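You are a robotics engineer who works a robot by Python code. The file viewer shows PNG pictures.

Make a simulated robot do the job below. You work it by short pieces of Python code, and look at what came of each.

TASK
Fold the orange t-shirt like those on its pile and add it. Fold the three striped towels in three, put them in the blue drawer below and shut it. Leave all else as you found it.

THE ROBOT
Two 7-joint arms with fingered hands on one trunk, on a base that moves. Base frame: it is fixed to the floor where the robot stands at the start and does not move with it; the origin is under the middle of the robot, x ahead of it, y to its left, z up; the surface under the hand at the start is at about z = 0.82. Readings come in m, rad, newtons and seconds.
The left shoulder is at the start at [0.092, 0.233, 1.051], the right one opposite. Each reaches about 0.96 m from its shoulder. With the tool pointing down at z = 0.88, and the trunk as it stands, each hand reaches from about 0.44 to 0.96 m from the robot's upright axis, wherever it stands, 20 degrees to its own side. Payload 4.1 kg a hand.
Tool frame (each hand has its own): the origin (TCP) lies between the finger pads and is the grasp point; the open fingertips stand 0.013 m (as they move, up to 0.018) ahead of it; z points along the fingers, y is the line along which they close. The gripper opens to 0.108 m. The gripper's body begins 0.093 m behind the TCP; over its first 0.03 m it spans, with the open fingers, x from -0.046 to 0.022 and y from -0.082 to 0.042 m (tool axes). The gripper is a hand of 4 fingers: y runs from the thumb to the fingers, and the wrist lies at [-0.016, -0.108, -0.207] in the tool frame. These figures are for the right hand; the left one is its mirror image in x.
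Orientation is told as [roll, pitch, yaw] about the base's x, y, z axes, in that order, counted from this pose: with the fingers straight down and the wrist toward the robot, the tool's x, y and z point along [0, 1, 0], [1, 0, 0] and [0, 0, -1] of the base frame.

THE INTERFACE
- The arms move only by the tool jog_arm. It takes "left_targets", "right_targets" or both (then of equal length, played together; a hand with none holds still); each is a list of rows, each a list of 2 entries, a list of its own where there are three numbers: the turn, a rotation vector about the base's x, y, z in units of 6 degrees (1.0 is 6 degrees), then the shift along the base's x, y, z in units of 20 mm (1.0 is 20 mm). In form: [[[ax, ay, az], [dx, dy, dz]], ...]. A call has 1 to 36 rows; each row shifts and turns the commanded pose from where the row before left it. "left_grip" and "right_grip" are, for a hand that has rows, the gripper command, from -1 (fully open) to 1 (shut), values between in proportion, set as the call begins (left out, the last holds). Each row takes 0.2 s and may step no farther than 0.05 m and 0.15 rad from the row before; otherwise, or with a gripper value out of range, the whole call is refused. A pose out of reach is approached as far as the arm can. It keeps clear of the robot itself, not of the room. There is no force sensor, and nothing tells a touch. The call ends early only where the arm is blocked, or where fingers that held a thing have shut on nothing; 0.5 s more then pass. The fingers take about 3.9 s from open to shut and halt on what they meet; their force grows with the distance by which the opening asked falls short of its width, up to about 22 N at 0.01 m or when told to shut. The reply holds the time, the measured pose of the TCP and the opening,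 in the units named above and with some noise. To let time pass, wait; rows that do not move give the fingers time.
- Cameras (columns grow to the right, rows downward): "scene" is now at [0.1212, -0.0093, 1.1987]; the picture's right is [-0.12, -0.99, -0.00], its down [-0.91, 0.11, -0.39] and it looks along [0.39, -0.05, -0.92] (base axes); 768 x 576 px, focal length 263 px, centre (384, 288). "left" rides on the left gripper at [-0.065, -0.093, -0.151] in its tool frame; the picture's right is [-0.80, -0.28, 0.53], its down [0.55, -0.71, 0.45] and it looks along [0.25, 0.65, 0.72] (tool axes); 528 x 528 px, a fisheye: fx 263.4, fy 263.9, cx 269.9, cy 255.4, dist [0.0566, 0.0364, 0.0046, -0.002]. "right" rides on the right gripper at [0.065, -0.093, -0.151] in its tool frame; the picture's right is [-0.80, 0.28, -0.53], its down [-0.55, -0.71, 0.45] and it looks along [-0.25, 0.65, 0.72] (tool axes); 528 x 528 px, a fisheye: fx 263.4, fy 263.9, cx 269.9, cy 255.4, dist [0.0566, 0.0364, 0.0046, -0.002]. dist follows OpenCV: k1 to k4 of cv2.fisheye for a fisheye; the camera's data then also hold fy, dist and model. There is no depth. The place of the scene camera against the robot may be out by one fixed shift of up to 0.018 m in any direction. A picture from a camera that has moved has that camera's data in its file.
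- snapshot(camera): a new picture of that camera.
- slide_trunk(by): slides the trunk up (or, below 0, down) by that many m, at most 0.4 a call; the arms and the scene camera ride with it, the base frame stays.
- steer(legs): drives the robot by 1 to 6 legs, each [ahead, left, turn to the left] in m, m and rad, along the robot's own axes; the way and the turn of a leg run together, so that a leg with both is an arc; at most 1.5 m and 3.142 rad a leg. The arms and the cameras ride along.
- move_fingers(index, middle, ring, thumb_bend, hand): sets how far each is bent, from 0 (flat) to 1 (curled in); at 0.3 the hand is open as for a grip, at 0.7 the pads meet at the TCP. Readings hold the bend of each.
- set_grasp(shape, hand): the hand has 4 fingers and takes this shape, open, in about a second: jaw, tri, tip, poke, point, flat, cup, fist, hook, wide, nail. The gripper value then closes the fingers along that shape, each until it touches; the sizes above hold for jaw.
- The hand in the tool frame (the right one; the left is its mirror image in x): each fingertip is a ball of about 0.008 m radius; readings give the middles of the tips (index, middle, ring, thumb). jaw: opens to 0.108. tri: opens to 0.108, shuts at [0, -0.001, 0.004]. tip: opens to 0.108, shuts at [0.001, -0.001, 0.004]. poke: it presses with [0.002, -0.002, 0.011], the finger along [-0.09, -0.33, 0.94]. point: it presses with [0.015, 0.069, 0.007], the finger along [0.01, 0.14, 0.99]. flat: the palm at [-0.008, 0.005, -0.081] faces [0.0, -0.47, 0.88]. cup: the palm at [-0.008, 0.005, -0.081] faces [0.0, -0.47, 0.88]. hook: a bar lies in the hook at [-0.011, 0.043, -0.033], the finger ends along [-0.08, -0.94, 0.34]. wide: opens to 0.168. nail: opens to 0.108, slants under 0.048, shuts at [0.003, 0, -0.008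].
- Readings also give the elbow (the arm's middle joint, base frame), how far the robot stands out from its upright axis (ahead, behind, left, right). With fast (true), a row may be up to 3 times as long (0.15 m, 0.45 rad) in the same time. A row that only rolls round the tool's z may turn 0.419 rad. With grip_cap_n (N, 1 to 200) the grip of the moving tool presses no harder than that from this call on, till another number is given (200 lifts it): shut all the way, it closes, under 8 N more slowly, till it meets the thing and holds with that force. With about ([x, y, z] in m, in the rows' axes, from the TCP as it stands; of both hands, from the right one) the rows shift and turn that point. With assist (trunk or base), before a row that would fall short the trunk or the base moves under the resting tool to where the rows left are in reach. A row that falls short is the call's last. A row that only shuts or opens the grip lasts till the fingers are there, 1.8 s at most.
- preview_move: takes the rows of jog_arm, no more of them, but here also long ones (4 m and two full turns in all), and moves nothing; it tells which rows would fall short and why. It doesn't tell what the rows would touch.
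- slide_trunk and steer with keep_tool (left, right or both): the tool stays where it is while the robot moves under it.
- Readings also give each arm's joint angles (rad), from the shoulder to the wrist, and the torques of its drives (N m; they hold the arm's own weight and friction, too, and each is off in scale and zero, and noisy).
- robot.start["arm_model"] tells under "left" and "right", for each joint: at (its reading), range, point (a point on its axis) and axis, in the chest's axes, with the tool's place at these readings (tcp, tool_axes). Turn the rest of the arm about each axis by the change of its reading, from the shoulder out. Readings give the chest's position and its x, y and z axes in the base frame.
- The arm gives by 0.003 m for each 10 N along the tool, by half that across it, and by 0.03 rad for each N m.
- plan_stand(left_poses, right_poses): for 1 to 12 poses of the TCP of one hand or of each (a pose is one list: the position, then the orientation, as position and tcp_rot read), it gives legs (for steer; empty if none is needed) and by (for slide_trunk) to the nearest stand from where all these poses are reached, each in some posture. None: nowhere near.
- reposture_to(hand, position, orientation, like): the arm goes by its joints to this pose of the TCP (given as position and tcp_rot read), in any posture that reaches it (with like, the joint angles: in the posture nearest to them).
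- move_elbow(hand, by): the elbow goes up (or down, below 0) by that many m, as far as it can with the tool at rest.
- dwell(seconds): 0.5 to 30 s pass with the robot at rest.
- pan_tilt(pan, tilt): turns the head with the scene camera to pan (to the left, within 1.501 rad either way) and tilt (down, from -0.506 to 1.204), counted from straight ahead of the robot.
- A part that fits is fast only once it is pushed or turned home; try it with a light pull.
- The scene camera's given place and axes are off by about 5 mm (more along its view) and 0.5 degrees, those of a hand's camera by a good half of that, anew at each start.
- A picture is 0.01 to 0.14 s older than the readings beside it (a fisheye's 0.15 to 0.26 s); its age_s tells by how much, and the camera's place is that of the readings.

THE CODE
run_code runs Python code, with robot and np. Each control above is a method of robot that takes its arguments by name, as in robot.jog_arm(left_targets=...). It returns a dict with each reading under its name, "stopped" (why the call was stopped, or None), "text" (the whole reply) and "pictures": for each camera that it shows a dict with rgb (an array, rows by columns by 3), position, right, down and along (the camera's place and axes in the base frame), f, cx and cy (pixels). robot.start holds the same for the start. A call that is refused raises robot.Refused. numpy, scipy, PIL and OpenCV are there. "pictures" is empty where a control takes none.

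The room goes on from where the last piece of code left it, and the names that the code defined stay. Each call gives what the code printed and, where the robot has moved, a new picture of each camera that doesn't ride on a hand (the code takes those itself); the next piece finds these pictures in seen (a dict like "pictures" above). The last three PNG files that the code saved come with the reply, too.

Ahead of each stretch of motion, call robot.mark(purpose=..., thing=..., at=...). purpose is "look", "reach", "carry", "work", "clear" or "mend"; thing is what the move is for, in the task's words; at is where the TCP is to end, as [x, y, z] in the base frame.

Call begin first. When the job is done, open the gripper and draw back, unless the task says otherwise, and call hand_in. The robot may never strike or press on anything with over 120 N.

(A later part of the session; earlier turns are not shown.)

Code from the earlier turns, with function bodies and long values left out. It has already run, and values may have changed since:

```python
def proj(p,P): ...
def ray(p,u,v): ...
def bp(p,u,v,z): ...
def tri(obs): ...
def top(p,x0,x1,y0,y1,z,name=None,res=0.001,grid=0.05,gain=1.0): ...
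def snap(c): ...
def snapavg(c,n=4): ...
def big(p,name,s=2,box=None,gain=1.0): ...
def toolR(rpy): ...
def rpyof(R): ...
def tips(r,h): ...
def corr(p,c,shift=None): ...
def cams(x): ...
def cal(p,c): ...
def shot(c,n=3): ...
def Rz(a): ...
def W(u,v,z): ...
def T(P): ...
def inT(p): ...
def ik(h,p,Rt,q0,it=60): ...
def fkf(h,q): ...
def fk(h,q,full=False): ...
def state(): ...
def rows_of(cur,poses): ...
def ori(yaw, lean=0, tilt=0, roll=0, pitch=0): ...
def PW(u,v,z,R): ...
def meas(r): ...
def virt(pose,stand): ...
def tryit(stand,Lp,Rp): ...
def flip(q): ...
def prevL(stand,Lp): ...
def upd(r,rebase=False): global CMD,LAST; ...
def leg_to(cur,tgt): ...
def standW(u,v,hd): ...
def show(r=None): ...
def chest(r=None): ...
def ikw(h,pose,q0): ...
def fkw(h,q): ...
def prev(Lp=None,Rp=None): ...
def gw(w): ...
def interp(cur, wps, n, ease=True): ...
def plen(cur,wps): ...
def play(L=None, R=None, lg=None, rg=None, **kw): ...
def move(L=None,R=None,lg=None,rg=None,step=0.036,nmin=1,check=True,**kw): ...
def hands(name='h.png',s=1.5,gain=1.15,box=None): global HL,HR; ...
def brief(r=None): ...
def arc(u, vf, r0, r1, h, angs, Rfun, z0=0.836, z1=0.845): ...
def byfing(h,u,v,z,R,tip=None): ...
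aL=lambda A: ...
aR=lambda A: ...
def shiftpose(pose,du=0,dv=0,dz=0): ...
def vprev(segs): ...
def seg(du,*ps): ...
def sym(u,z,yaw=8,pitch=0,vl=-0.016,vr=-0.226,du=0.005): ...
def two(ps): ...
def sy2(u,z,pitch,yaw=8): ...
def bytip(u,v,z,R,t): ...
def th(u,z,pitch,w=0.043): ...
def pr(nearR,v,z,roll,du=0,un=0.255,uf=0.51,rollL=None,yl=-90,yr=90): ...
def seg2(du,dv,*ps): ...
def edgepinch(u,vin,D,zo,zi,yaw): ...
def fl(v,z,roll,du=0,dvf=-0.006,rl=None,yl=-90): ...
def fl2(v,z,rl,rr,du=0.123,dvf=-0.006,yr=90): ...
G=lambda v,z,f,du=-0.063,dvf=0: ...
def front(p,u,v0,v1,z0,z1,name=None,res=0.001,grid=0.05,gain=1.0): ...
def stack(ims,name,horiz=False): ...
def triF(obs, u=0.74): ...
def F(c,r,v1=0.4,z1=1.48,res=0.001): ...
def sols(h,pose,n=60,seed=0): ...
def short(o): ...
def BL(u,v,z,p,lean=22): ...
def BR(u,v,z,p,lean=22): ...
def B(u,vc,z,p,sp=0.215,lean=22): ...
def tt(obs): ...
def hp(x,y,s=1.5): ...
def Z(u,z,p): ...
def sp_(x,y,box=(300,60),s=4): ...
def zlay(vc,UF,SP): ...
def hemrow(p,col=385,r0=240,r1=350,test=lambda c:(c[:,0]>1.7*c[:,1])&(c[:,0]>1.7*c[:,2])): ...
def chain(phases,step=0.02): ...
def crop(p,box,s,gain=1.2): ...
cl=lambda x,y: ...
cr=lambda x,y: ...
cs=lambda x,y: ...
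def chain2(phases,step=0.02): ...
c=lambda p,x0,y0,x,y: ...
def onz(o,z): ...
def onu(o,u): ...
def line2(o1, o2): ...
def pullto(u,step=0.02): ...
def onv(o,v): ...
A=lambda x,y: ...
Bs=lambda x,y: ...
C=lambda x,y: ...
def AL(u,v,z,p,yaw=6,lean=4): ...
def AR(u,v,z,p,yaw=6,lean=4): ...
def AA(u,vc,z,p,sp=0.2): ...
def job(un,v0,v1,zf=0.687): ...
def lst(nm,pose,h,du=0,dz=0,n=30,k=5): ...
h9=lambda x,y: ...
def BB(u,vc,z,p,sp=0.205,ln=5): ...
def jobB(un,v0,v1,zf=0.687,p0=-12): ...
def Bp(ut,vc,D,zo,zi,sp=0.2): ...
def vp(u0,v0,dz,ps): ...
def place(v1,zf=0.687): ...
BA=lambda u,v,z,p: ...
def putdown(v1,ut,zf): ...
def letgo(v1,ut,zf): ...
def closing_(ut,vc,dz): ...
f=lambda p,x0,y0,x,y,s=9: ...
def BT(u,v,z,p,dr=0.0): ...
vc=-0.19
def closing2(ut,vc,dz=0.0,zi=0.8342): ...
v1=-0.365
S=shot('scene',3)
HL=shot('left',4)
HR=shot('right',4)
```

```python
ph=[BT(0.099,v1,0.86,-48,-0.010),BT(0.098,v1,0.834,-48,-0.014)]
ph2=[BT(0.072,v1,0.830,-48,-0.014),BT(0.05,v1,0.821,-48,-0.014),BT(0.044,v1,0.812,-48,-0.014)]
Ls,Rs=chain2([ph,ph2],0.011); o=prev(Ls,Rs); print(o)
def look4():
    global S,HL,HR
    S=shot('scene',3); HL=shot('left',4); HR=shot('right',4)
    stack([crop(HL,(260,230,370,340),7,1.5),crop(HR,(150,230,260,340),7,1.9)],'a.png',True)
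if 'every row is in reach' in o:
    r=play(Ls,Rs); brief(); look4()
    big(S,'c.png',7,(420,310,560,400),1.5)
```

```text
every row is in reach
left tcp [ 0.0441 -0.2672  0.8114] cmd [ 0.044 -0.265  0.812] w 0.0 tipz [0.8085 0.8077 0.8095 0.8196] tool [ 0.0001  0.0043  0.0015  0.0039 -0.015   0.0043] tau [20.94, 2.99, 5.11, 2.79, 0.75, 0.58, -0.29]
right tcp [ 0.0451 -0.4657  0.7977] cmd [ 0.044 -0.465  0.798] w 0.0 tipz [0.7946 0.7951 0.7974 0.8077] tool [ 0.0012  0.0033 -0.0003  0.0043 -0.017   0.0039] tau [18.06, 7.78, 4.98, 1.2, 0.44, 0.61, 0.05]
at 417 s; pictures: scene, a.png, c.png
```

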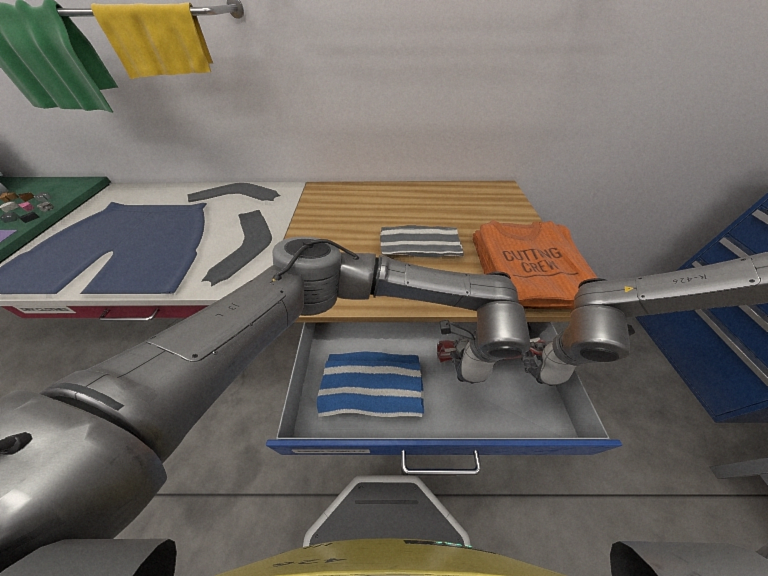

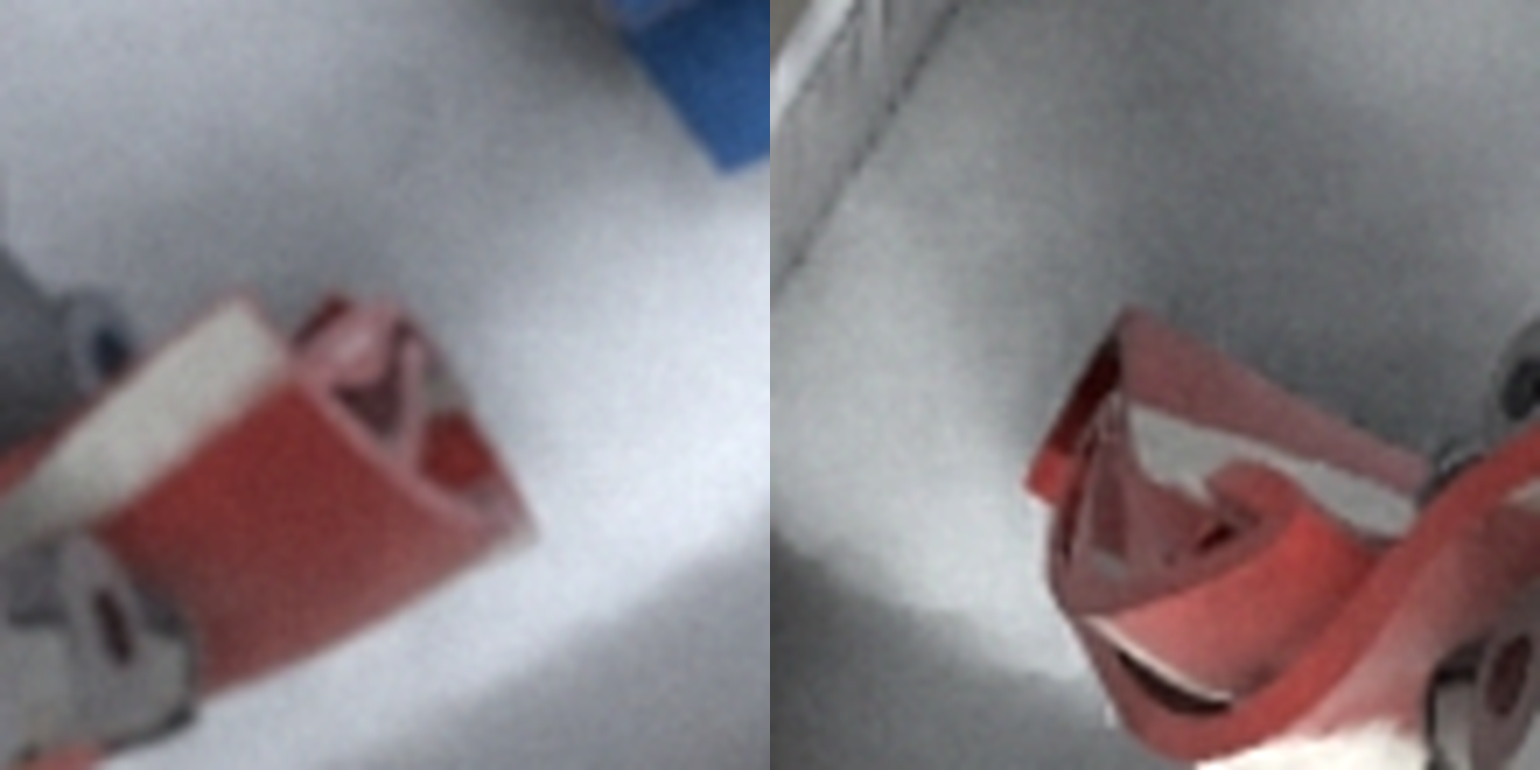

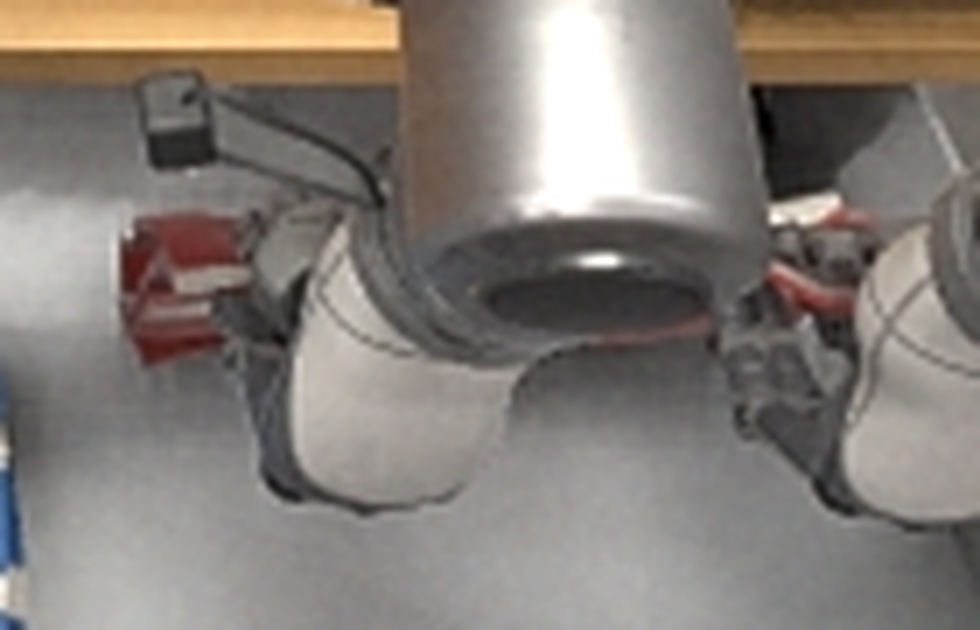

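```python
print('R end',onz(f(HR,150,230,1028-770,488,7),0.692))
print('L tip',tt([f(HL,260,230,335,293,7),f(S,420,310,145,365,7)]))
print('L far',tt([f(HL,260,230,540,540,7),f(S,420,310,120,232,7)]))
stack([crop(HL,(290,255,350,320),13,1.7),crop(S,(428,330,468,372),20,2.0)],'a.png',True)
crop(HR,(300,320,420,440),8,2.2).save('b.png')
```

```text
R end [ 0.1124 -0.504   0.692 ]
L tip (array([ 0.0559, -0.2426,  0.7253]), [[0.7, -0.3], [0.3, 0.0]])
L far (array([ 0.0797, -0.228 ,  0.7868]), [[2.6, -0.2], [0.7, 0.3]])
at 417 s; pictures: a.png, b.png
```

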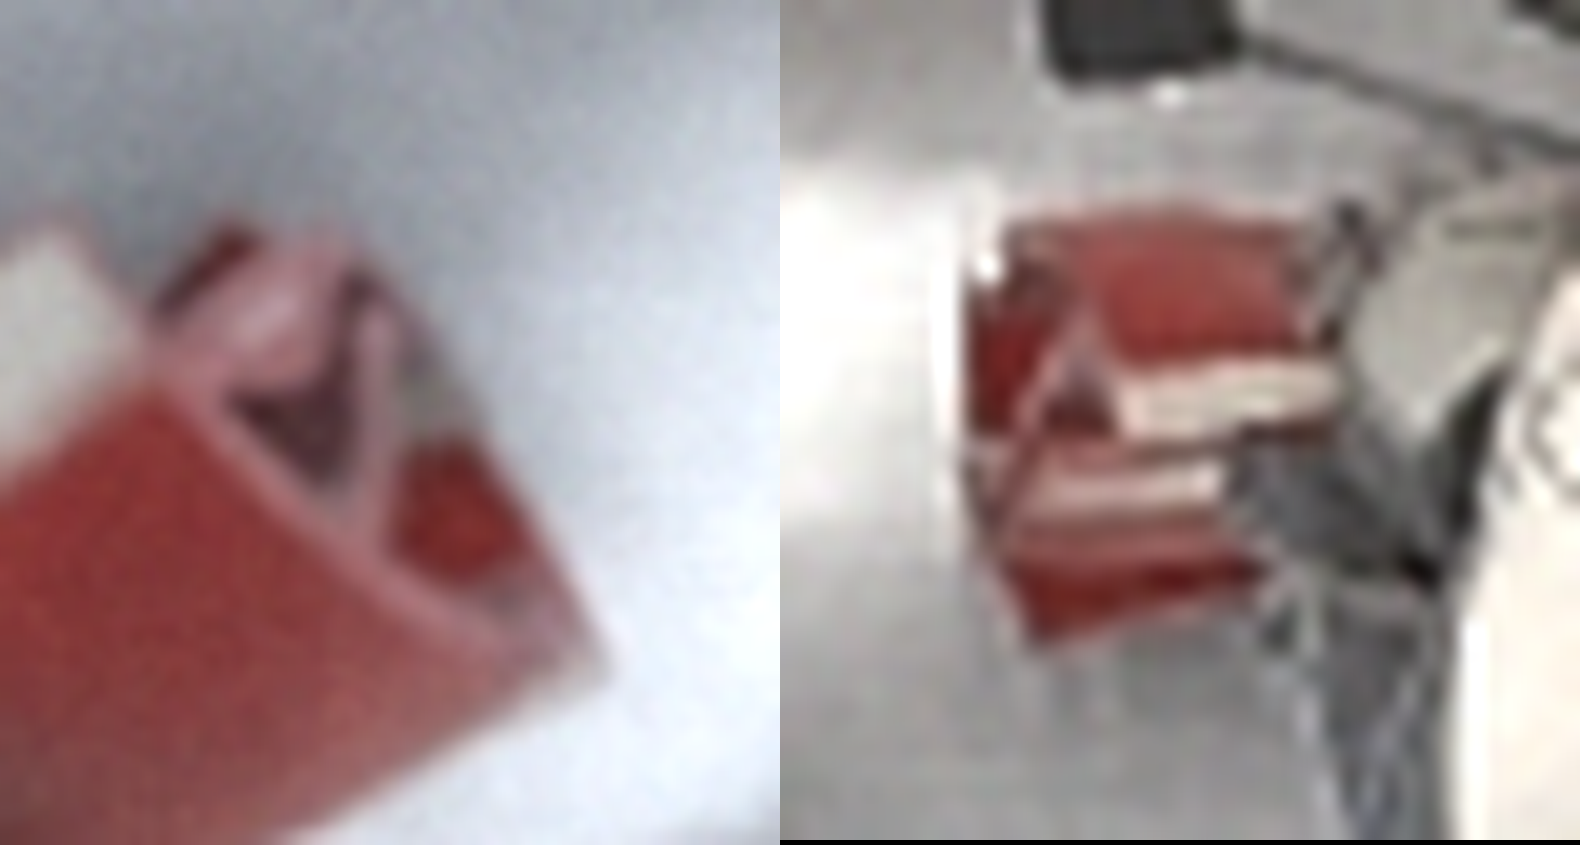

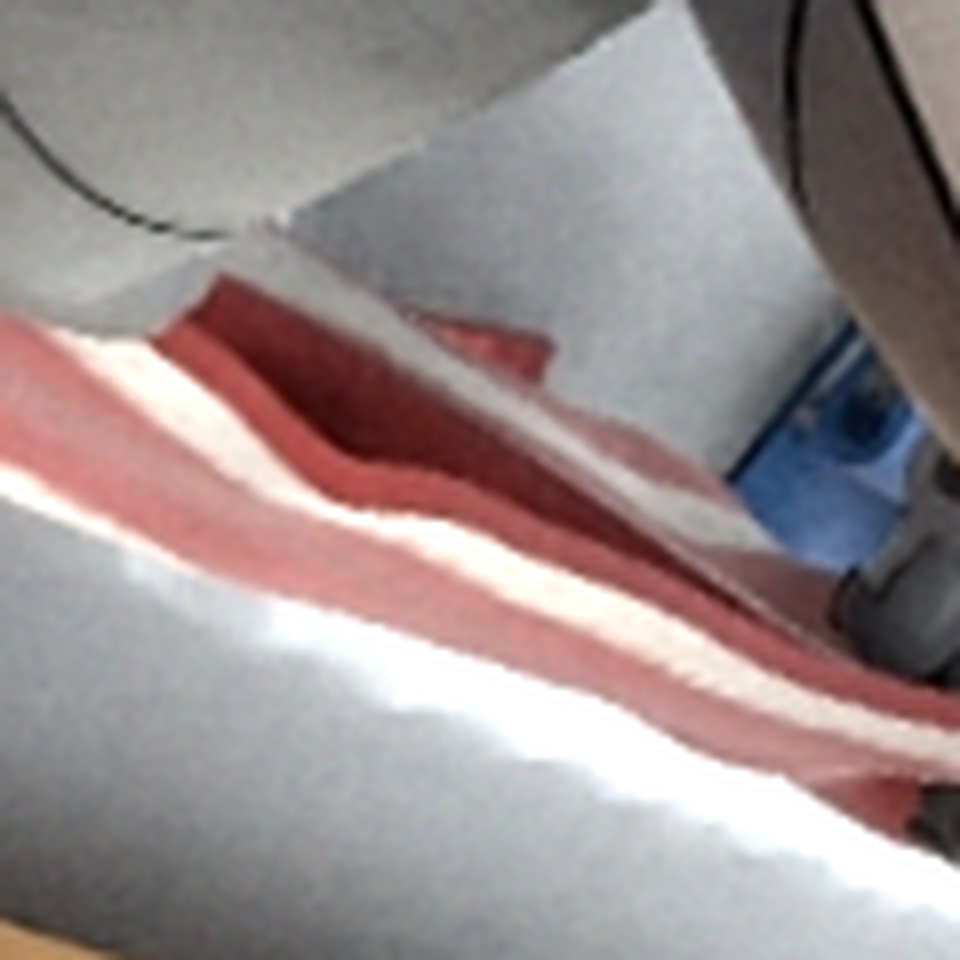

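```python
robot.mark(purpose='mend',thing='red striped towel',at=[float(x) for x in BT(0.098,v1,0.865,-48,-0.024)[1][0]])
r=move(*two([BT(0.05,v1,0.85,-48,-0.022),BT(0.075,v1,0.866,-48,-0.024),BT(0.098,v1,0.866,-48,-0.024)]),step=0.014); brief()
S=shot('scene',3); HL=shot('left',4); HR=shot('right',4)
stack([crop(HR,(195,220,285,310),9,1.9),crop(HL,(135,300,215,390),9,1.5)],'a.png',True)
stack([crop(HL,(260,230,350,320),9,1.5),crop(HR,(310,300,400,390),9,1.9)],'b.png',True)
big(S,'c.png',7,(420,290,560,380),1.5)
```

```text
left tcp [ 0.0983 -0.2669  0.8658] cmd [ 0.098 -0.265  0.866] w 0.0 tipz [0.8628 0.8621 0.8639 0.874 ] tool [ 0.0001  0.0043  0.0015  0.0039 -0.015   0.0043] tau [23.31, 6.84, 4.5, 2.65, 0.47, 0.95, -0.17]
right tcp [ 0.0985 -0.4655  0.8428] cmd [ 0.098 -0.465  0.842] w 0.0 tipz [0.8397 0.8402 0.8426 0.8528] tool [ 0.0012  0.0033 -0.0003  0.0043 -0.017   0.0039] tau [18.25, 6.96, 6.12, 0.1, 0.24, 0.69, 0.18]
at 420 s; pictures: scene, a.png, b.png, c.png
```

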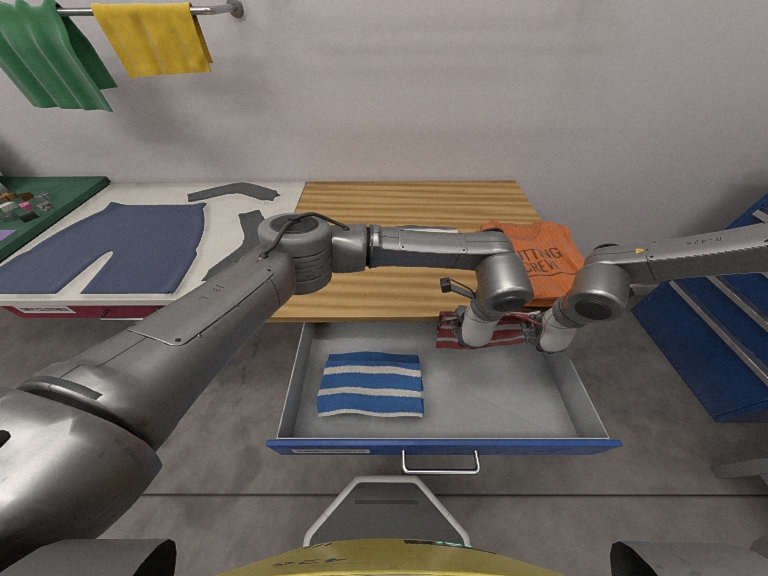

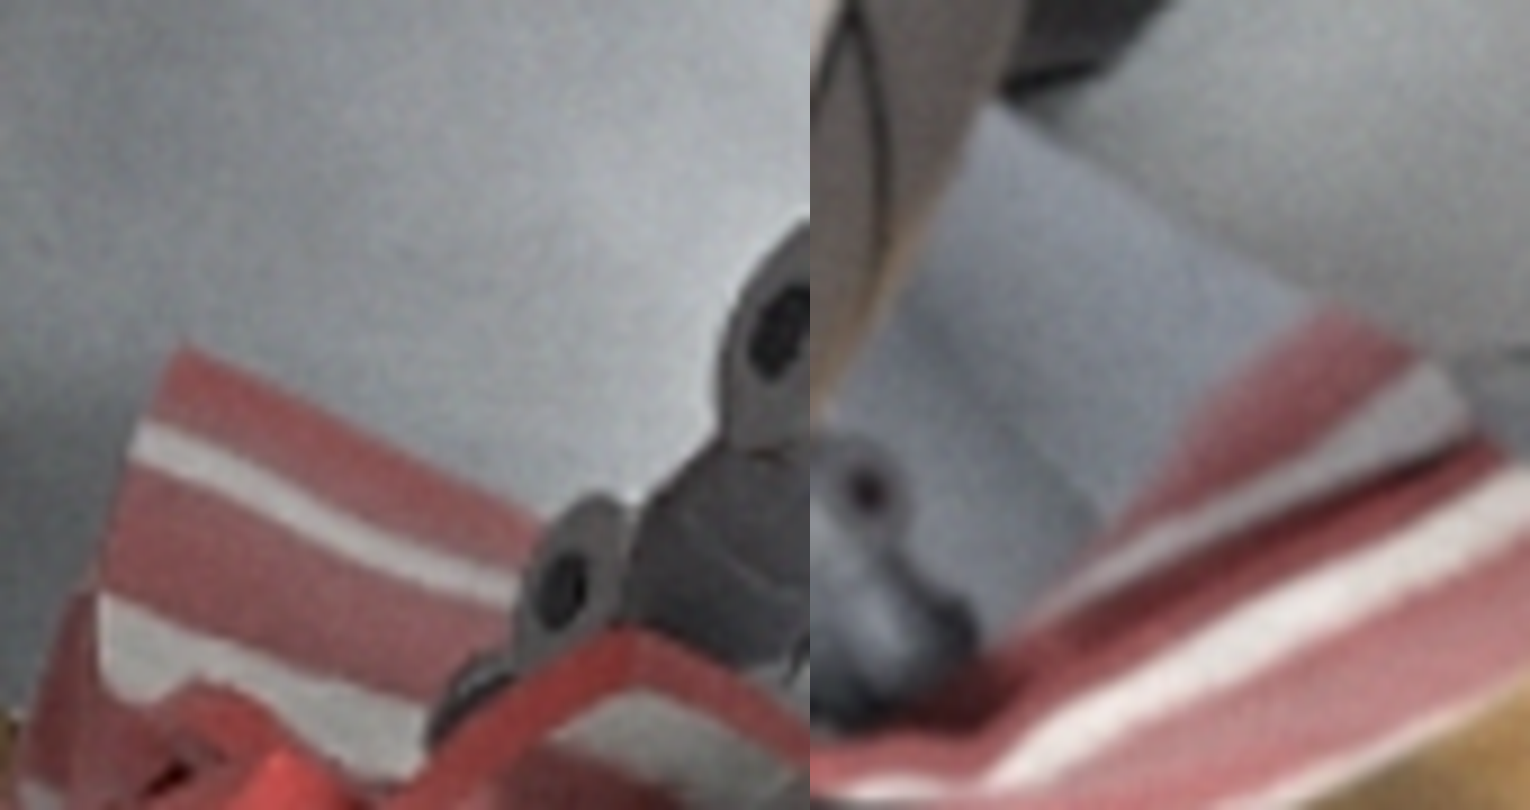

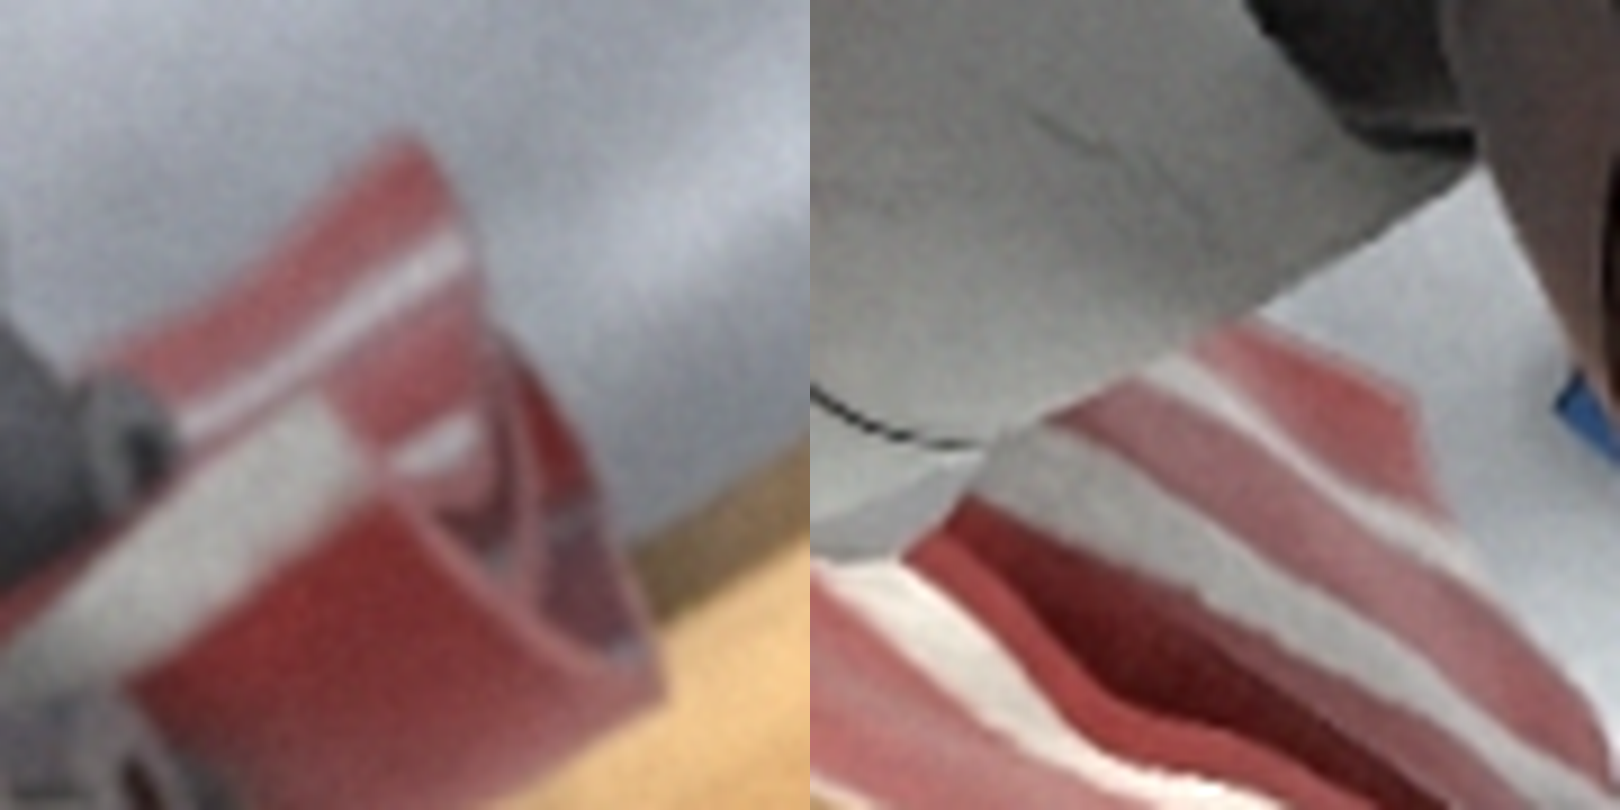

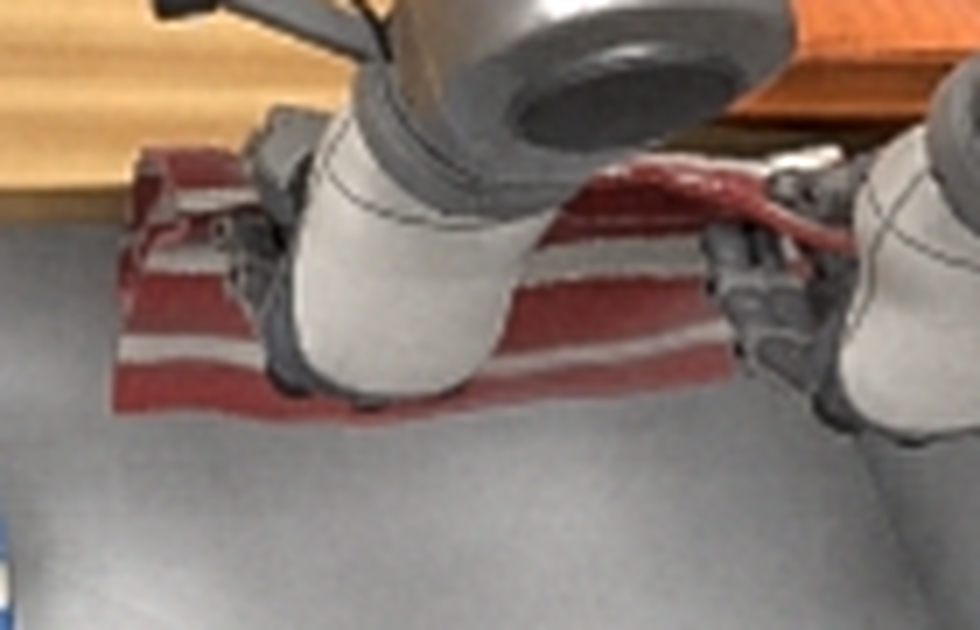

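```python
print('L corner',tt([f(HL,260,230,412,128),f(HR,310,300,1415-810,395)]),tt([f(HL,260,230,412,128),f(S,420,290,113,412,7)]))
print('L stripe7',tt([f(HL,260,230,465,248),f(HR,310,300,1465-810,550)]),tt([f(HL,260,230,465,248),f(S,420,290,118,348,7)]))
print('R corner',tt([f(HR,195,220,180,343),f(S,420,290,730,378,7)]))
print('R stripe7',tt([f(HR,195,220,138,440),f(S,420,290,738,330,7)]))
for z in (0.70,0.71,0.72): print(z,[onz(f(S,420,290,x,y,7),z).tolist() for x,y in ((113,412),(230,412),(370,424),(520,408),(730,378))])
```

```text
L corner (array([ 0.0951, -0.2366,  0.7088]), [[-0.1, -0.2], [-0.1, 0.2]]) (array([ 0.0921, -0.2332,  0.7332]), [[0.6, -0.2], [0.3, 0.1]])
L stripe7 (array([ 0.1068, -0.2364,  0.7395]), [[-0.4, -0.6], [-0.3, 0.5]]) (array([ 0.1028, -0.2322,  0.7655]), [[0.9, -0.4], [0.4, 0.1]])
R corner (array([ 0.1172, -0.5005,  0.7116]), [[-0.3, 1.5], [0.4, 0.5]])
R stripe7 (array([ 0.1263, -0.4995,  0.7327]), [[-0.6, 3.0], [0.6, 1.0]])
0.7 [[0.1099, -0.2395, 0.7], [0.1097, -0.2892, 0.7], [0.104, -0.3474, 0.7], [0.1113, -0.4128, 0.7], [0.1254, -0.5069, 0.7]]
0.71 [[0.1045, -0.2374, 0.71], [0.1044, -0.2864, 0.71], [0.0988, -0.3438, 0.71], [0.106, -0.4083, 0.71], [0.1198, -0.501, 0.71]]
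0.72 [[0.0992, -0.2353, 0.72], [0.0991, -0.2836, 0.72], [0.0935, -0.3401, 0.72], [0.1006, -0.4037, 0.72], [0.1143, -0.4951, 0.72]]
at 420 s; pictures: none, as the robot has not moved
```

```python
robot.mark(purpose='carry',thing='red striped towel',at=[float(x) for x in BA(-0.03,v1,0.717,-25)[1][0]])
dr=-0.020
ph=[BT(0.099,v1,0.8445,-48,dr)]
ph2=[BT(0.07,v1,0.842,-48,dr),BT(0.045,v1,0.836,-48,dr),BT(0.028,v1,0.827,-48,dr)]
Ls,Rs=chain2([ph,ph2],0.011); o=prev(Ls,Rs); print(o)
if 'every row is in reach' in o:
    r=play(Ls,Rs); brief(); look4()
    big(S,'c.png',9,(420,320,560,400),1.7); crop(HR,(300,320,420,440),7,2.2).save('b.png')
```

```text
every row is in reach
left tcp [ 0.028  -0.2669  0.8267] cmd [ 0.028 -0.265  0.827] w 0.0 tipz [0.8237 0.823  0.8249 0.8349] tool [ 0.0001  0.0043  0.0015  0.0039 -0.015   0.0043] tau [20.59, 2.79, 4.84, 2.73, 0.69, 1.01, -0.08]
right tcp [ 0.0287 -0.4657  0.8071] cmd [ 0.028 -0.465  0.807] w 0.0 tipz [0.804  0.8045 0.8068 0.8171] tool [ 0.0012  0.0033 -0.0003  0.0043 -0.017   0.0039] tau [17.36, 7.19, 4.78, 1.23, 0.5, 0.69, 0.07]
at 423 s; pictures: scene, a.png, c.png, b.png
```

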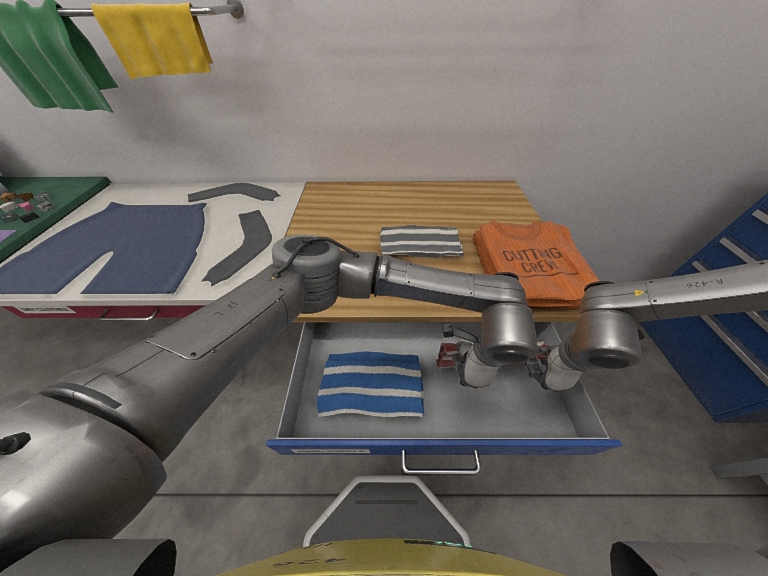

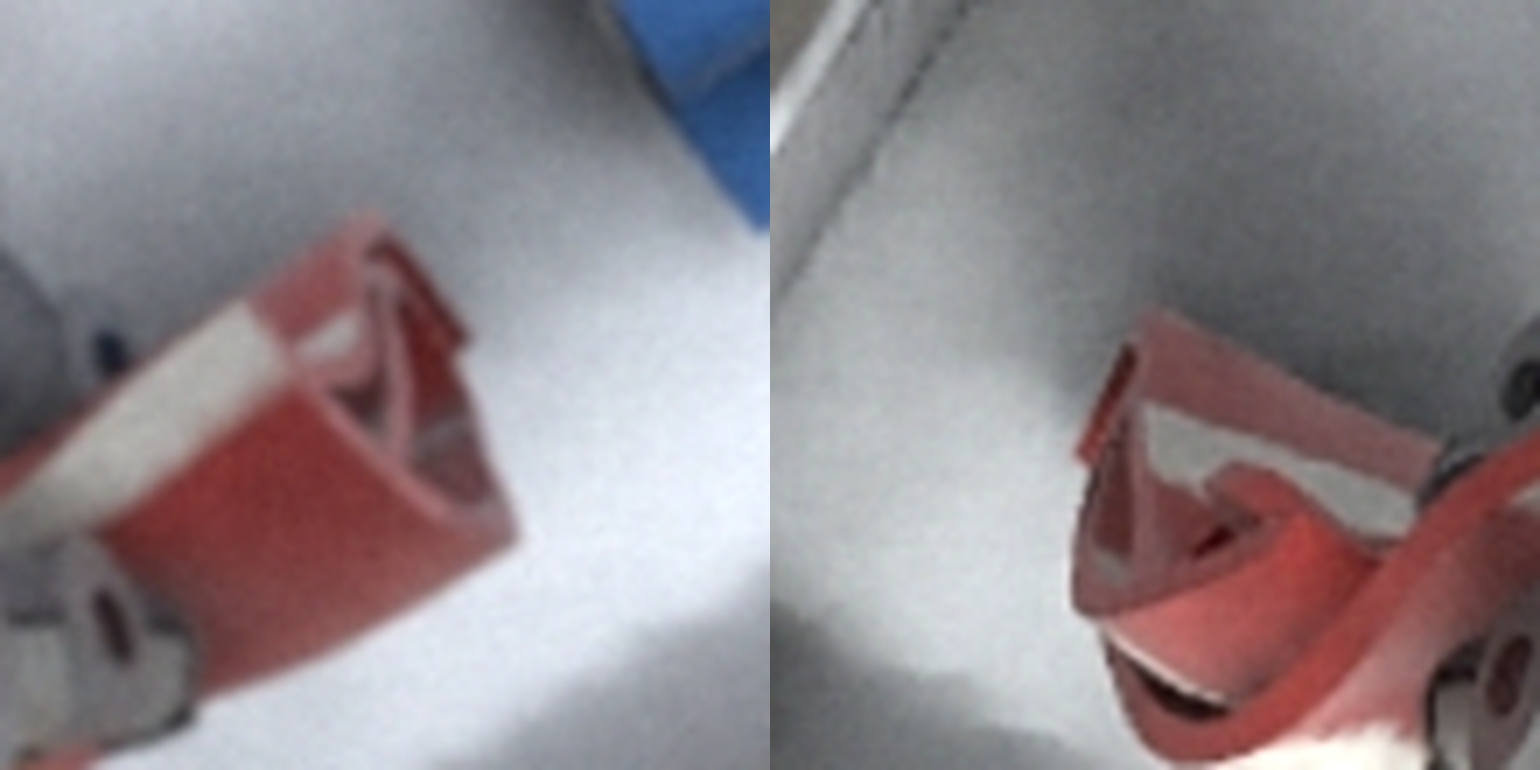

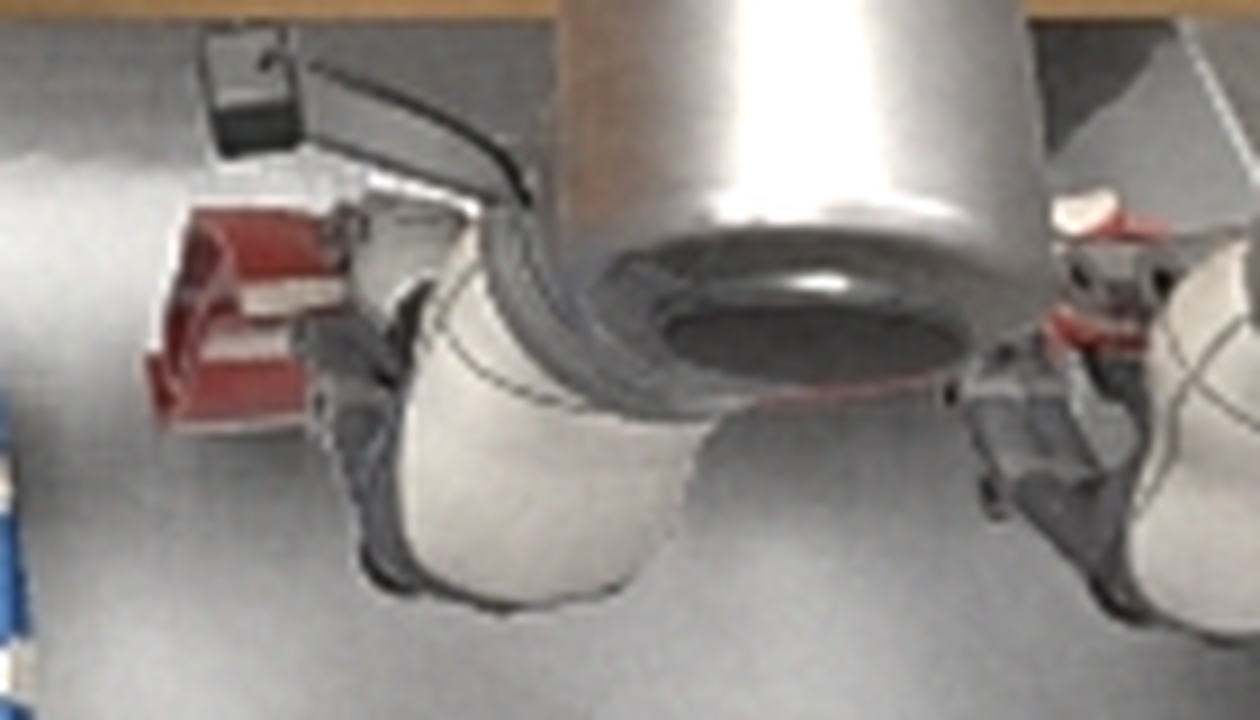

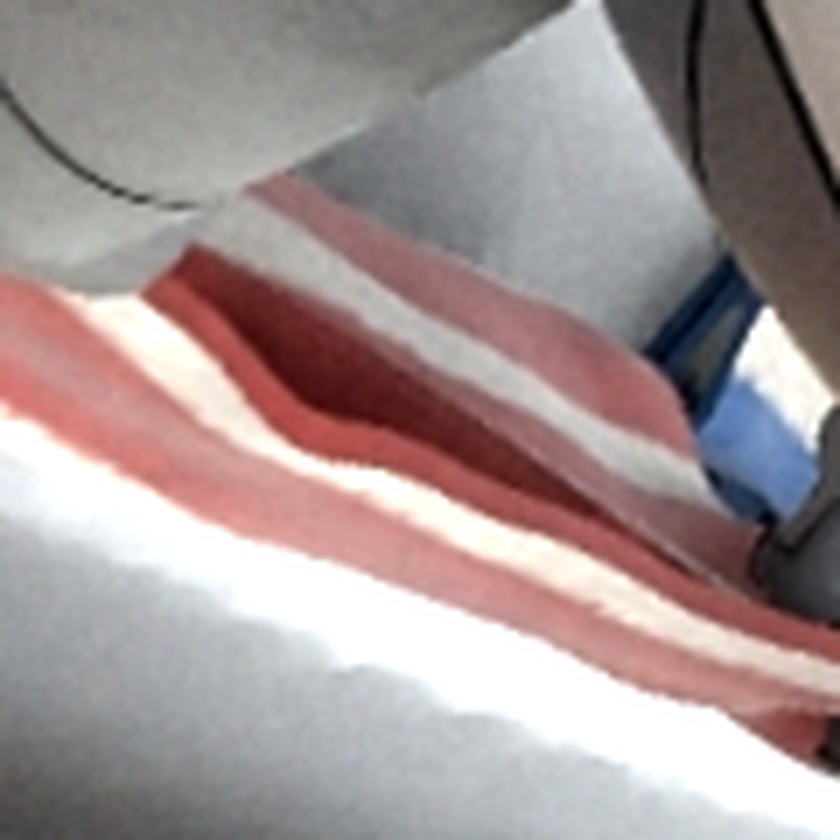

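```python
brief()
hands('h.png',1.5,1.3)
```

```text
left tcp [ 0.028  -0.2669  0.8267] cmd [ 0.028 -0.265  0.827] w 0.0 tipz [0.8237 0.823  0.8249 0.8349] tool [ 0.0001  0.0043  0.0015  0.0039 -0.015   0.0043] tau [20.59, 2.79, 4.84, 2.73, 0.69, 1.01, -0.08]
right tcp [ 0.0287 -0.4657  0.8071] cmd [ 0.028 -0.465  0.807] w 0.0 tipz [0.804  0.8045 0.8068 0.8171] tool [ 0.0012  0.0033 -0.0003  0.0043 -0.017   0.0039] tau [17.36, 7.19, 4.78, 1.23, 0.5, 0.69, 0.07]
at 423 s; pictures: h.png
```

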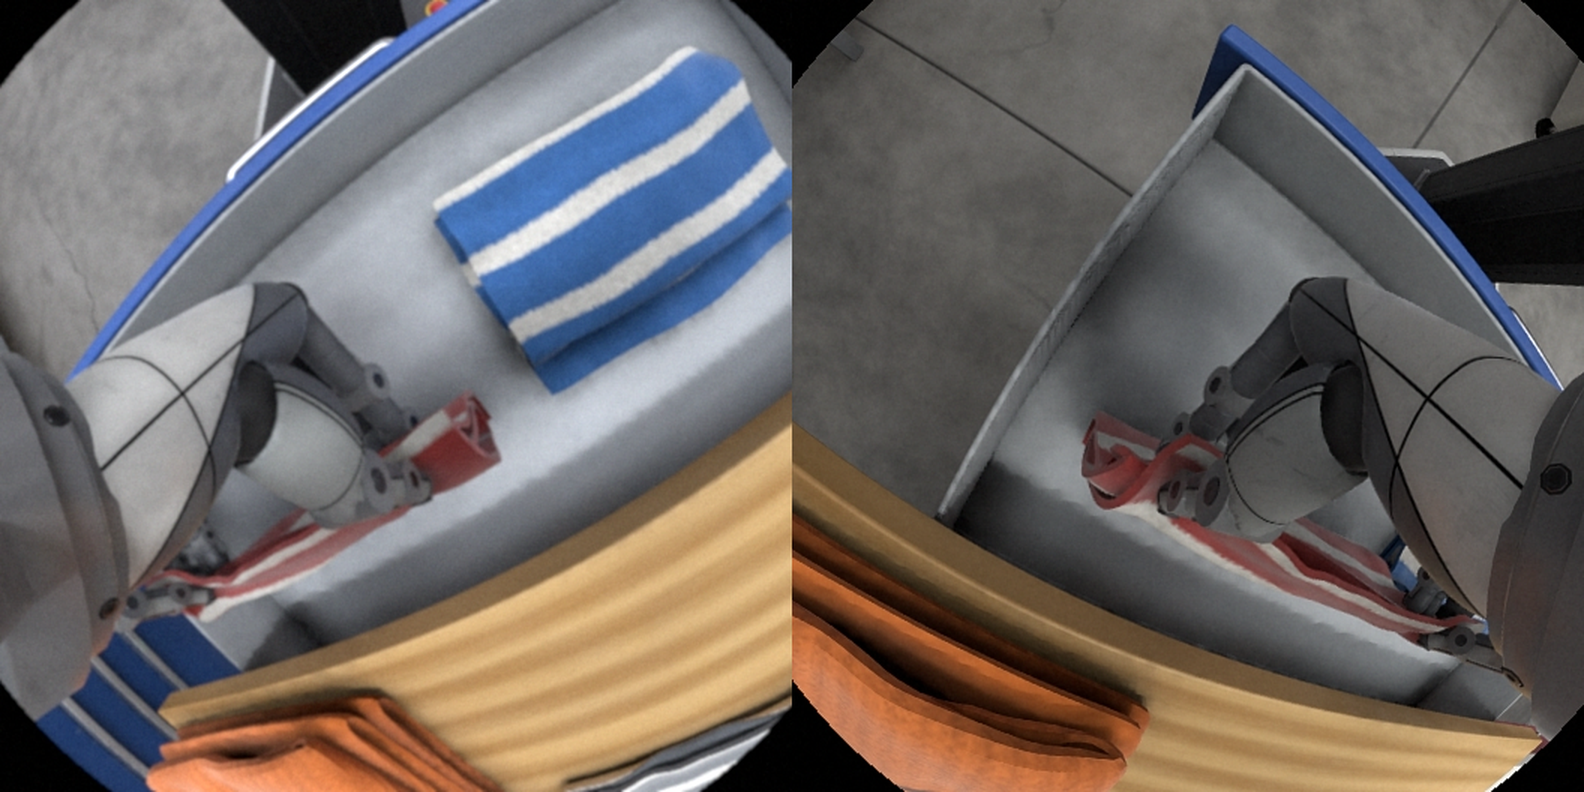

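```python
look4()
crop(S,(280,200,600,440),4,1.2).save('b.png')
```

```text
at 423 s; pictures: a.png, b.png
```

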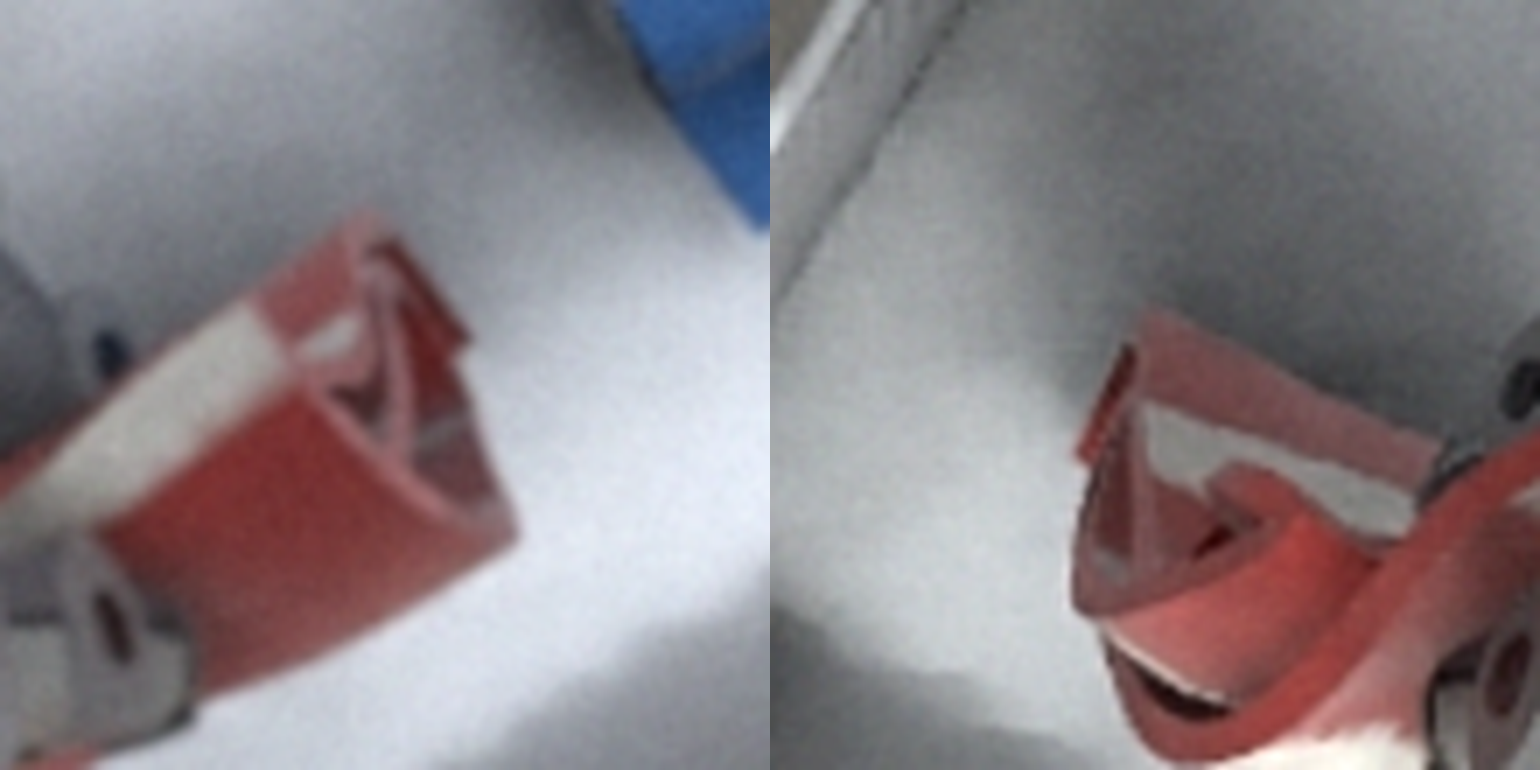

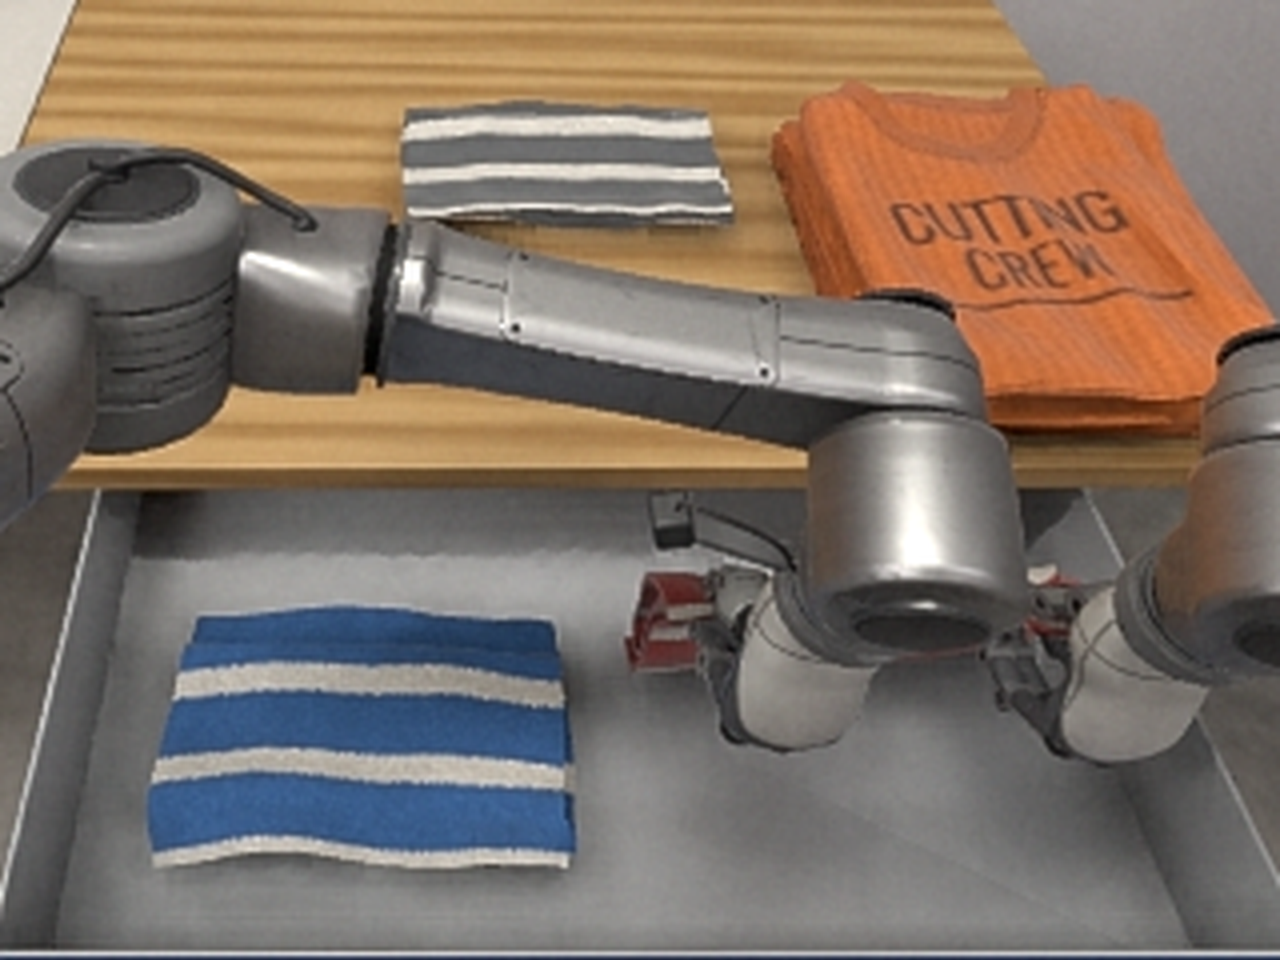

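```python
print('L end',onz(f(HL,260,230,470,342,7),0.692),'L knee',onz(f(HL,260,230,365,205,7),0.70))
print('R end',onz(f(HR,150,230,1078-770,460,7),0.692),'R knee',onz(f(HR,150,230,1150-770,308,7),0.70))
print('scene L',onz(f(S,280,200,626,637,4),0.692),onz(f(S,280,200,630,668,4),0.70))
print(tt([f(HL,260,230,470,342,7),f(S,280,200,626,637,4)]))
print(tt([f(HL,260,230,365,205,7),f(S,280,200,630,668,4)]))
print(tt([f(HL,260,230,518,538,7),f(S,280,200,645,573,4)]))
stack([crop(HL,(100,280,260,420),5,1.6),crop(HR,(280,300,440,440),5,1.9)],'c.png',True)
```

```text
L end [ 0.0715 -0.2371  0.692 ] L knee [ 0.0395 -0.2375  0.7   ]
R end [ 0.0915 -0.4989  0.692 ] R knee [ 0.061  -0.5037  0.7   ]
scene L [ 0.0808 -0.2382  0.692 ] [ 0.0533 -0.2363  0.7   ]
(array([ 0.0588, -0.2304,  0.7359]), [[1.4, -0.2], [0.5, 0.2]])
(array([ 0.0302, -0.2286,  0.7493]), [[2.6, -0.8], [1.0, 0.3]])
(array([ 0.0342, -0.2193,  0.8678]), [[3.2, -0.3], [0.7, 0.3]])
at 423 s; pictures: c.png
```

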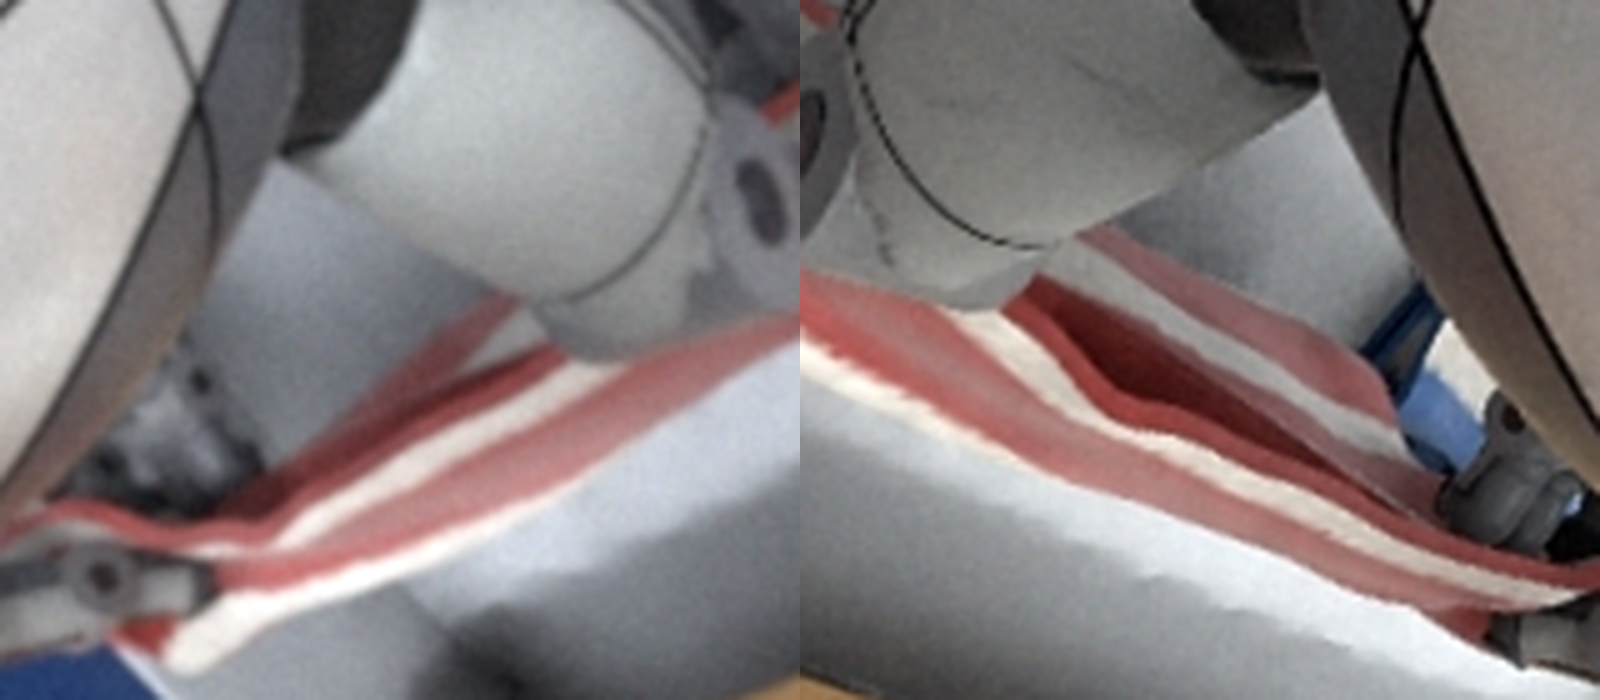

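```python
v1=-0.365
robot.mark(purpose='carry',thing='red striped towel',at=list(W(-0.03,v1,0.718)))
def BQ(ul,ur,zl,zr,p,vc): return (BL(ul,vc+0.1,zl,p,0),BR(ur,vc-0.1,zr,p,0))
Ls,Rs=chain2([[BQ(0.042,0.052,0.824,0.807,-48,v1),BQ(0.052,0.068,0.815,0.802,-47,v1)]],0.012)
print(len(Ls),short(prev(Ls,Rs)))
r=play(Ls,Rs); brief(); look4()
stack([crop(HL,(100,280,260,420),5,1.6),crop(HR,(280,300,440,440),5,1.9)],'c.png',True)
```

```text
4 every row is in reach
left tcp [ 0.0517 -0.2664  0.8147] cmd [ 0.052 -0.265  0.815] w 0.0 tipz [0.8117 0.8109 0.8128 0.8227] tool [ 0.0001  0.0043  0.0015  0.0039 -0.015   0.0043] tau [21.33, 2.98, 4.99, 3.07, 0.74, 1.09, -0.17]
right tcp [ 0.0686 -0.4655  0.8024] cmd [ 0.068 -0.465  0.802] w 0.0 tipz [0.7992 0.7998 0.8022 0.8122] tool [ 0.0012  0.0033 -0.0003  0.0043 -0.017   0.0039] tau [17.31, 8.05, 5.33, 0.43, 0.22, 0.78, 0.2]
at 425 s; pictures: scene, a.png, c.png
```

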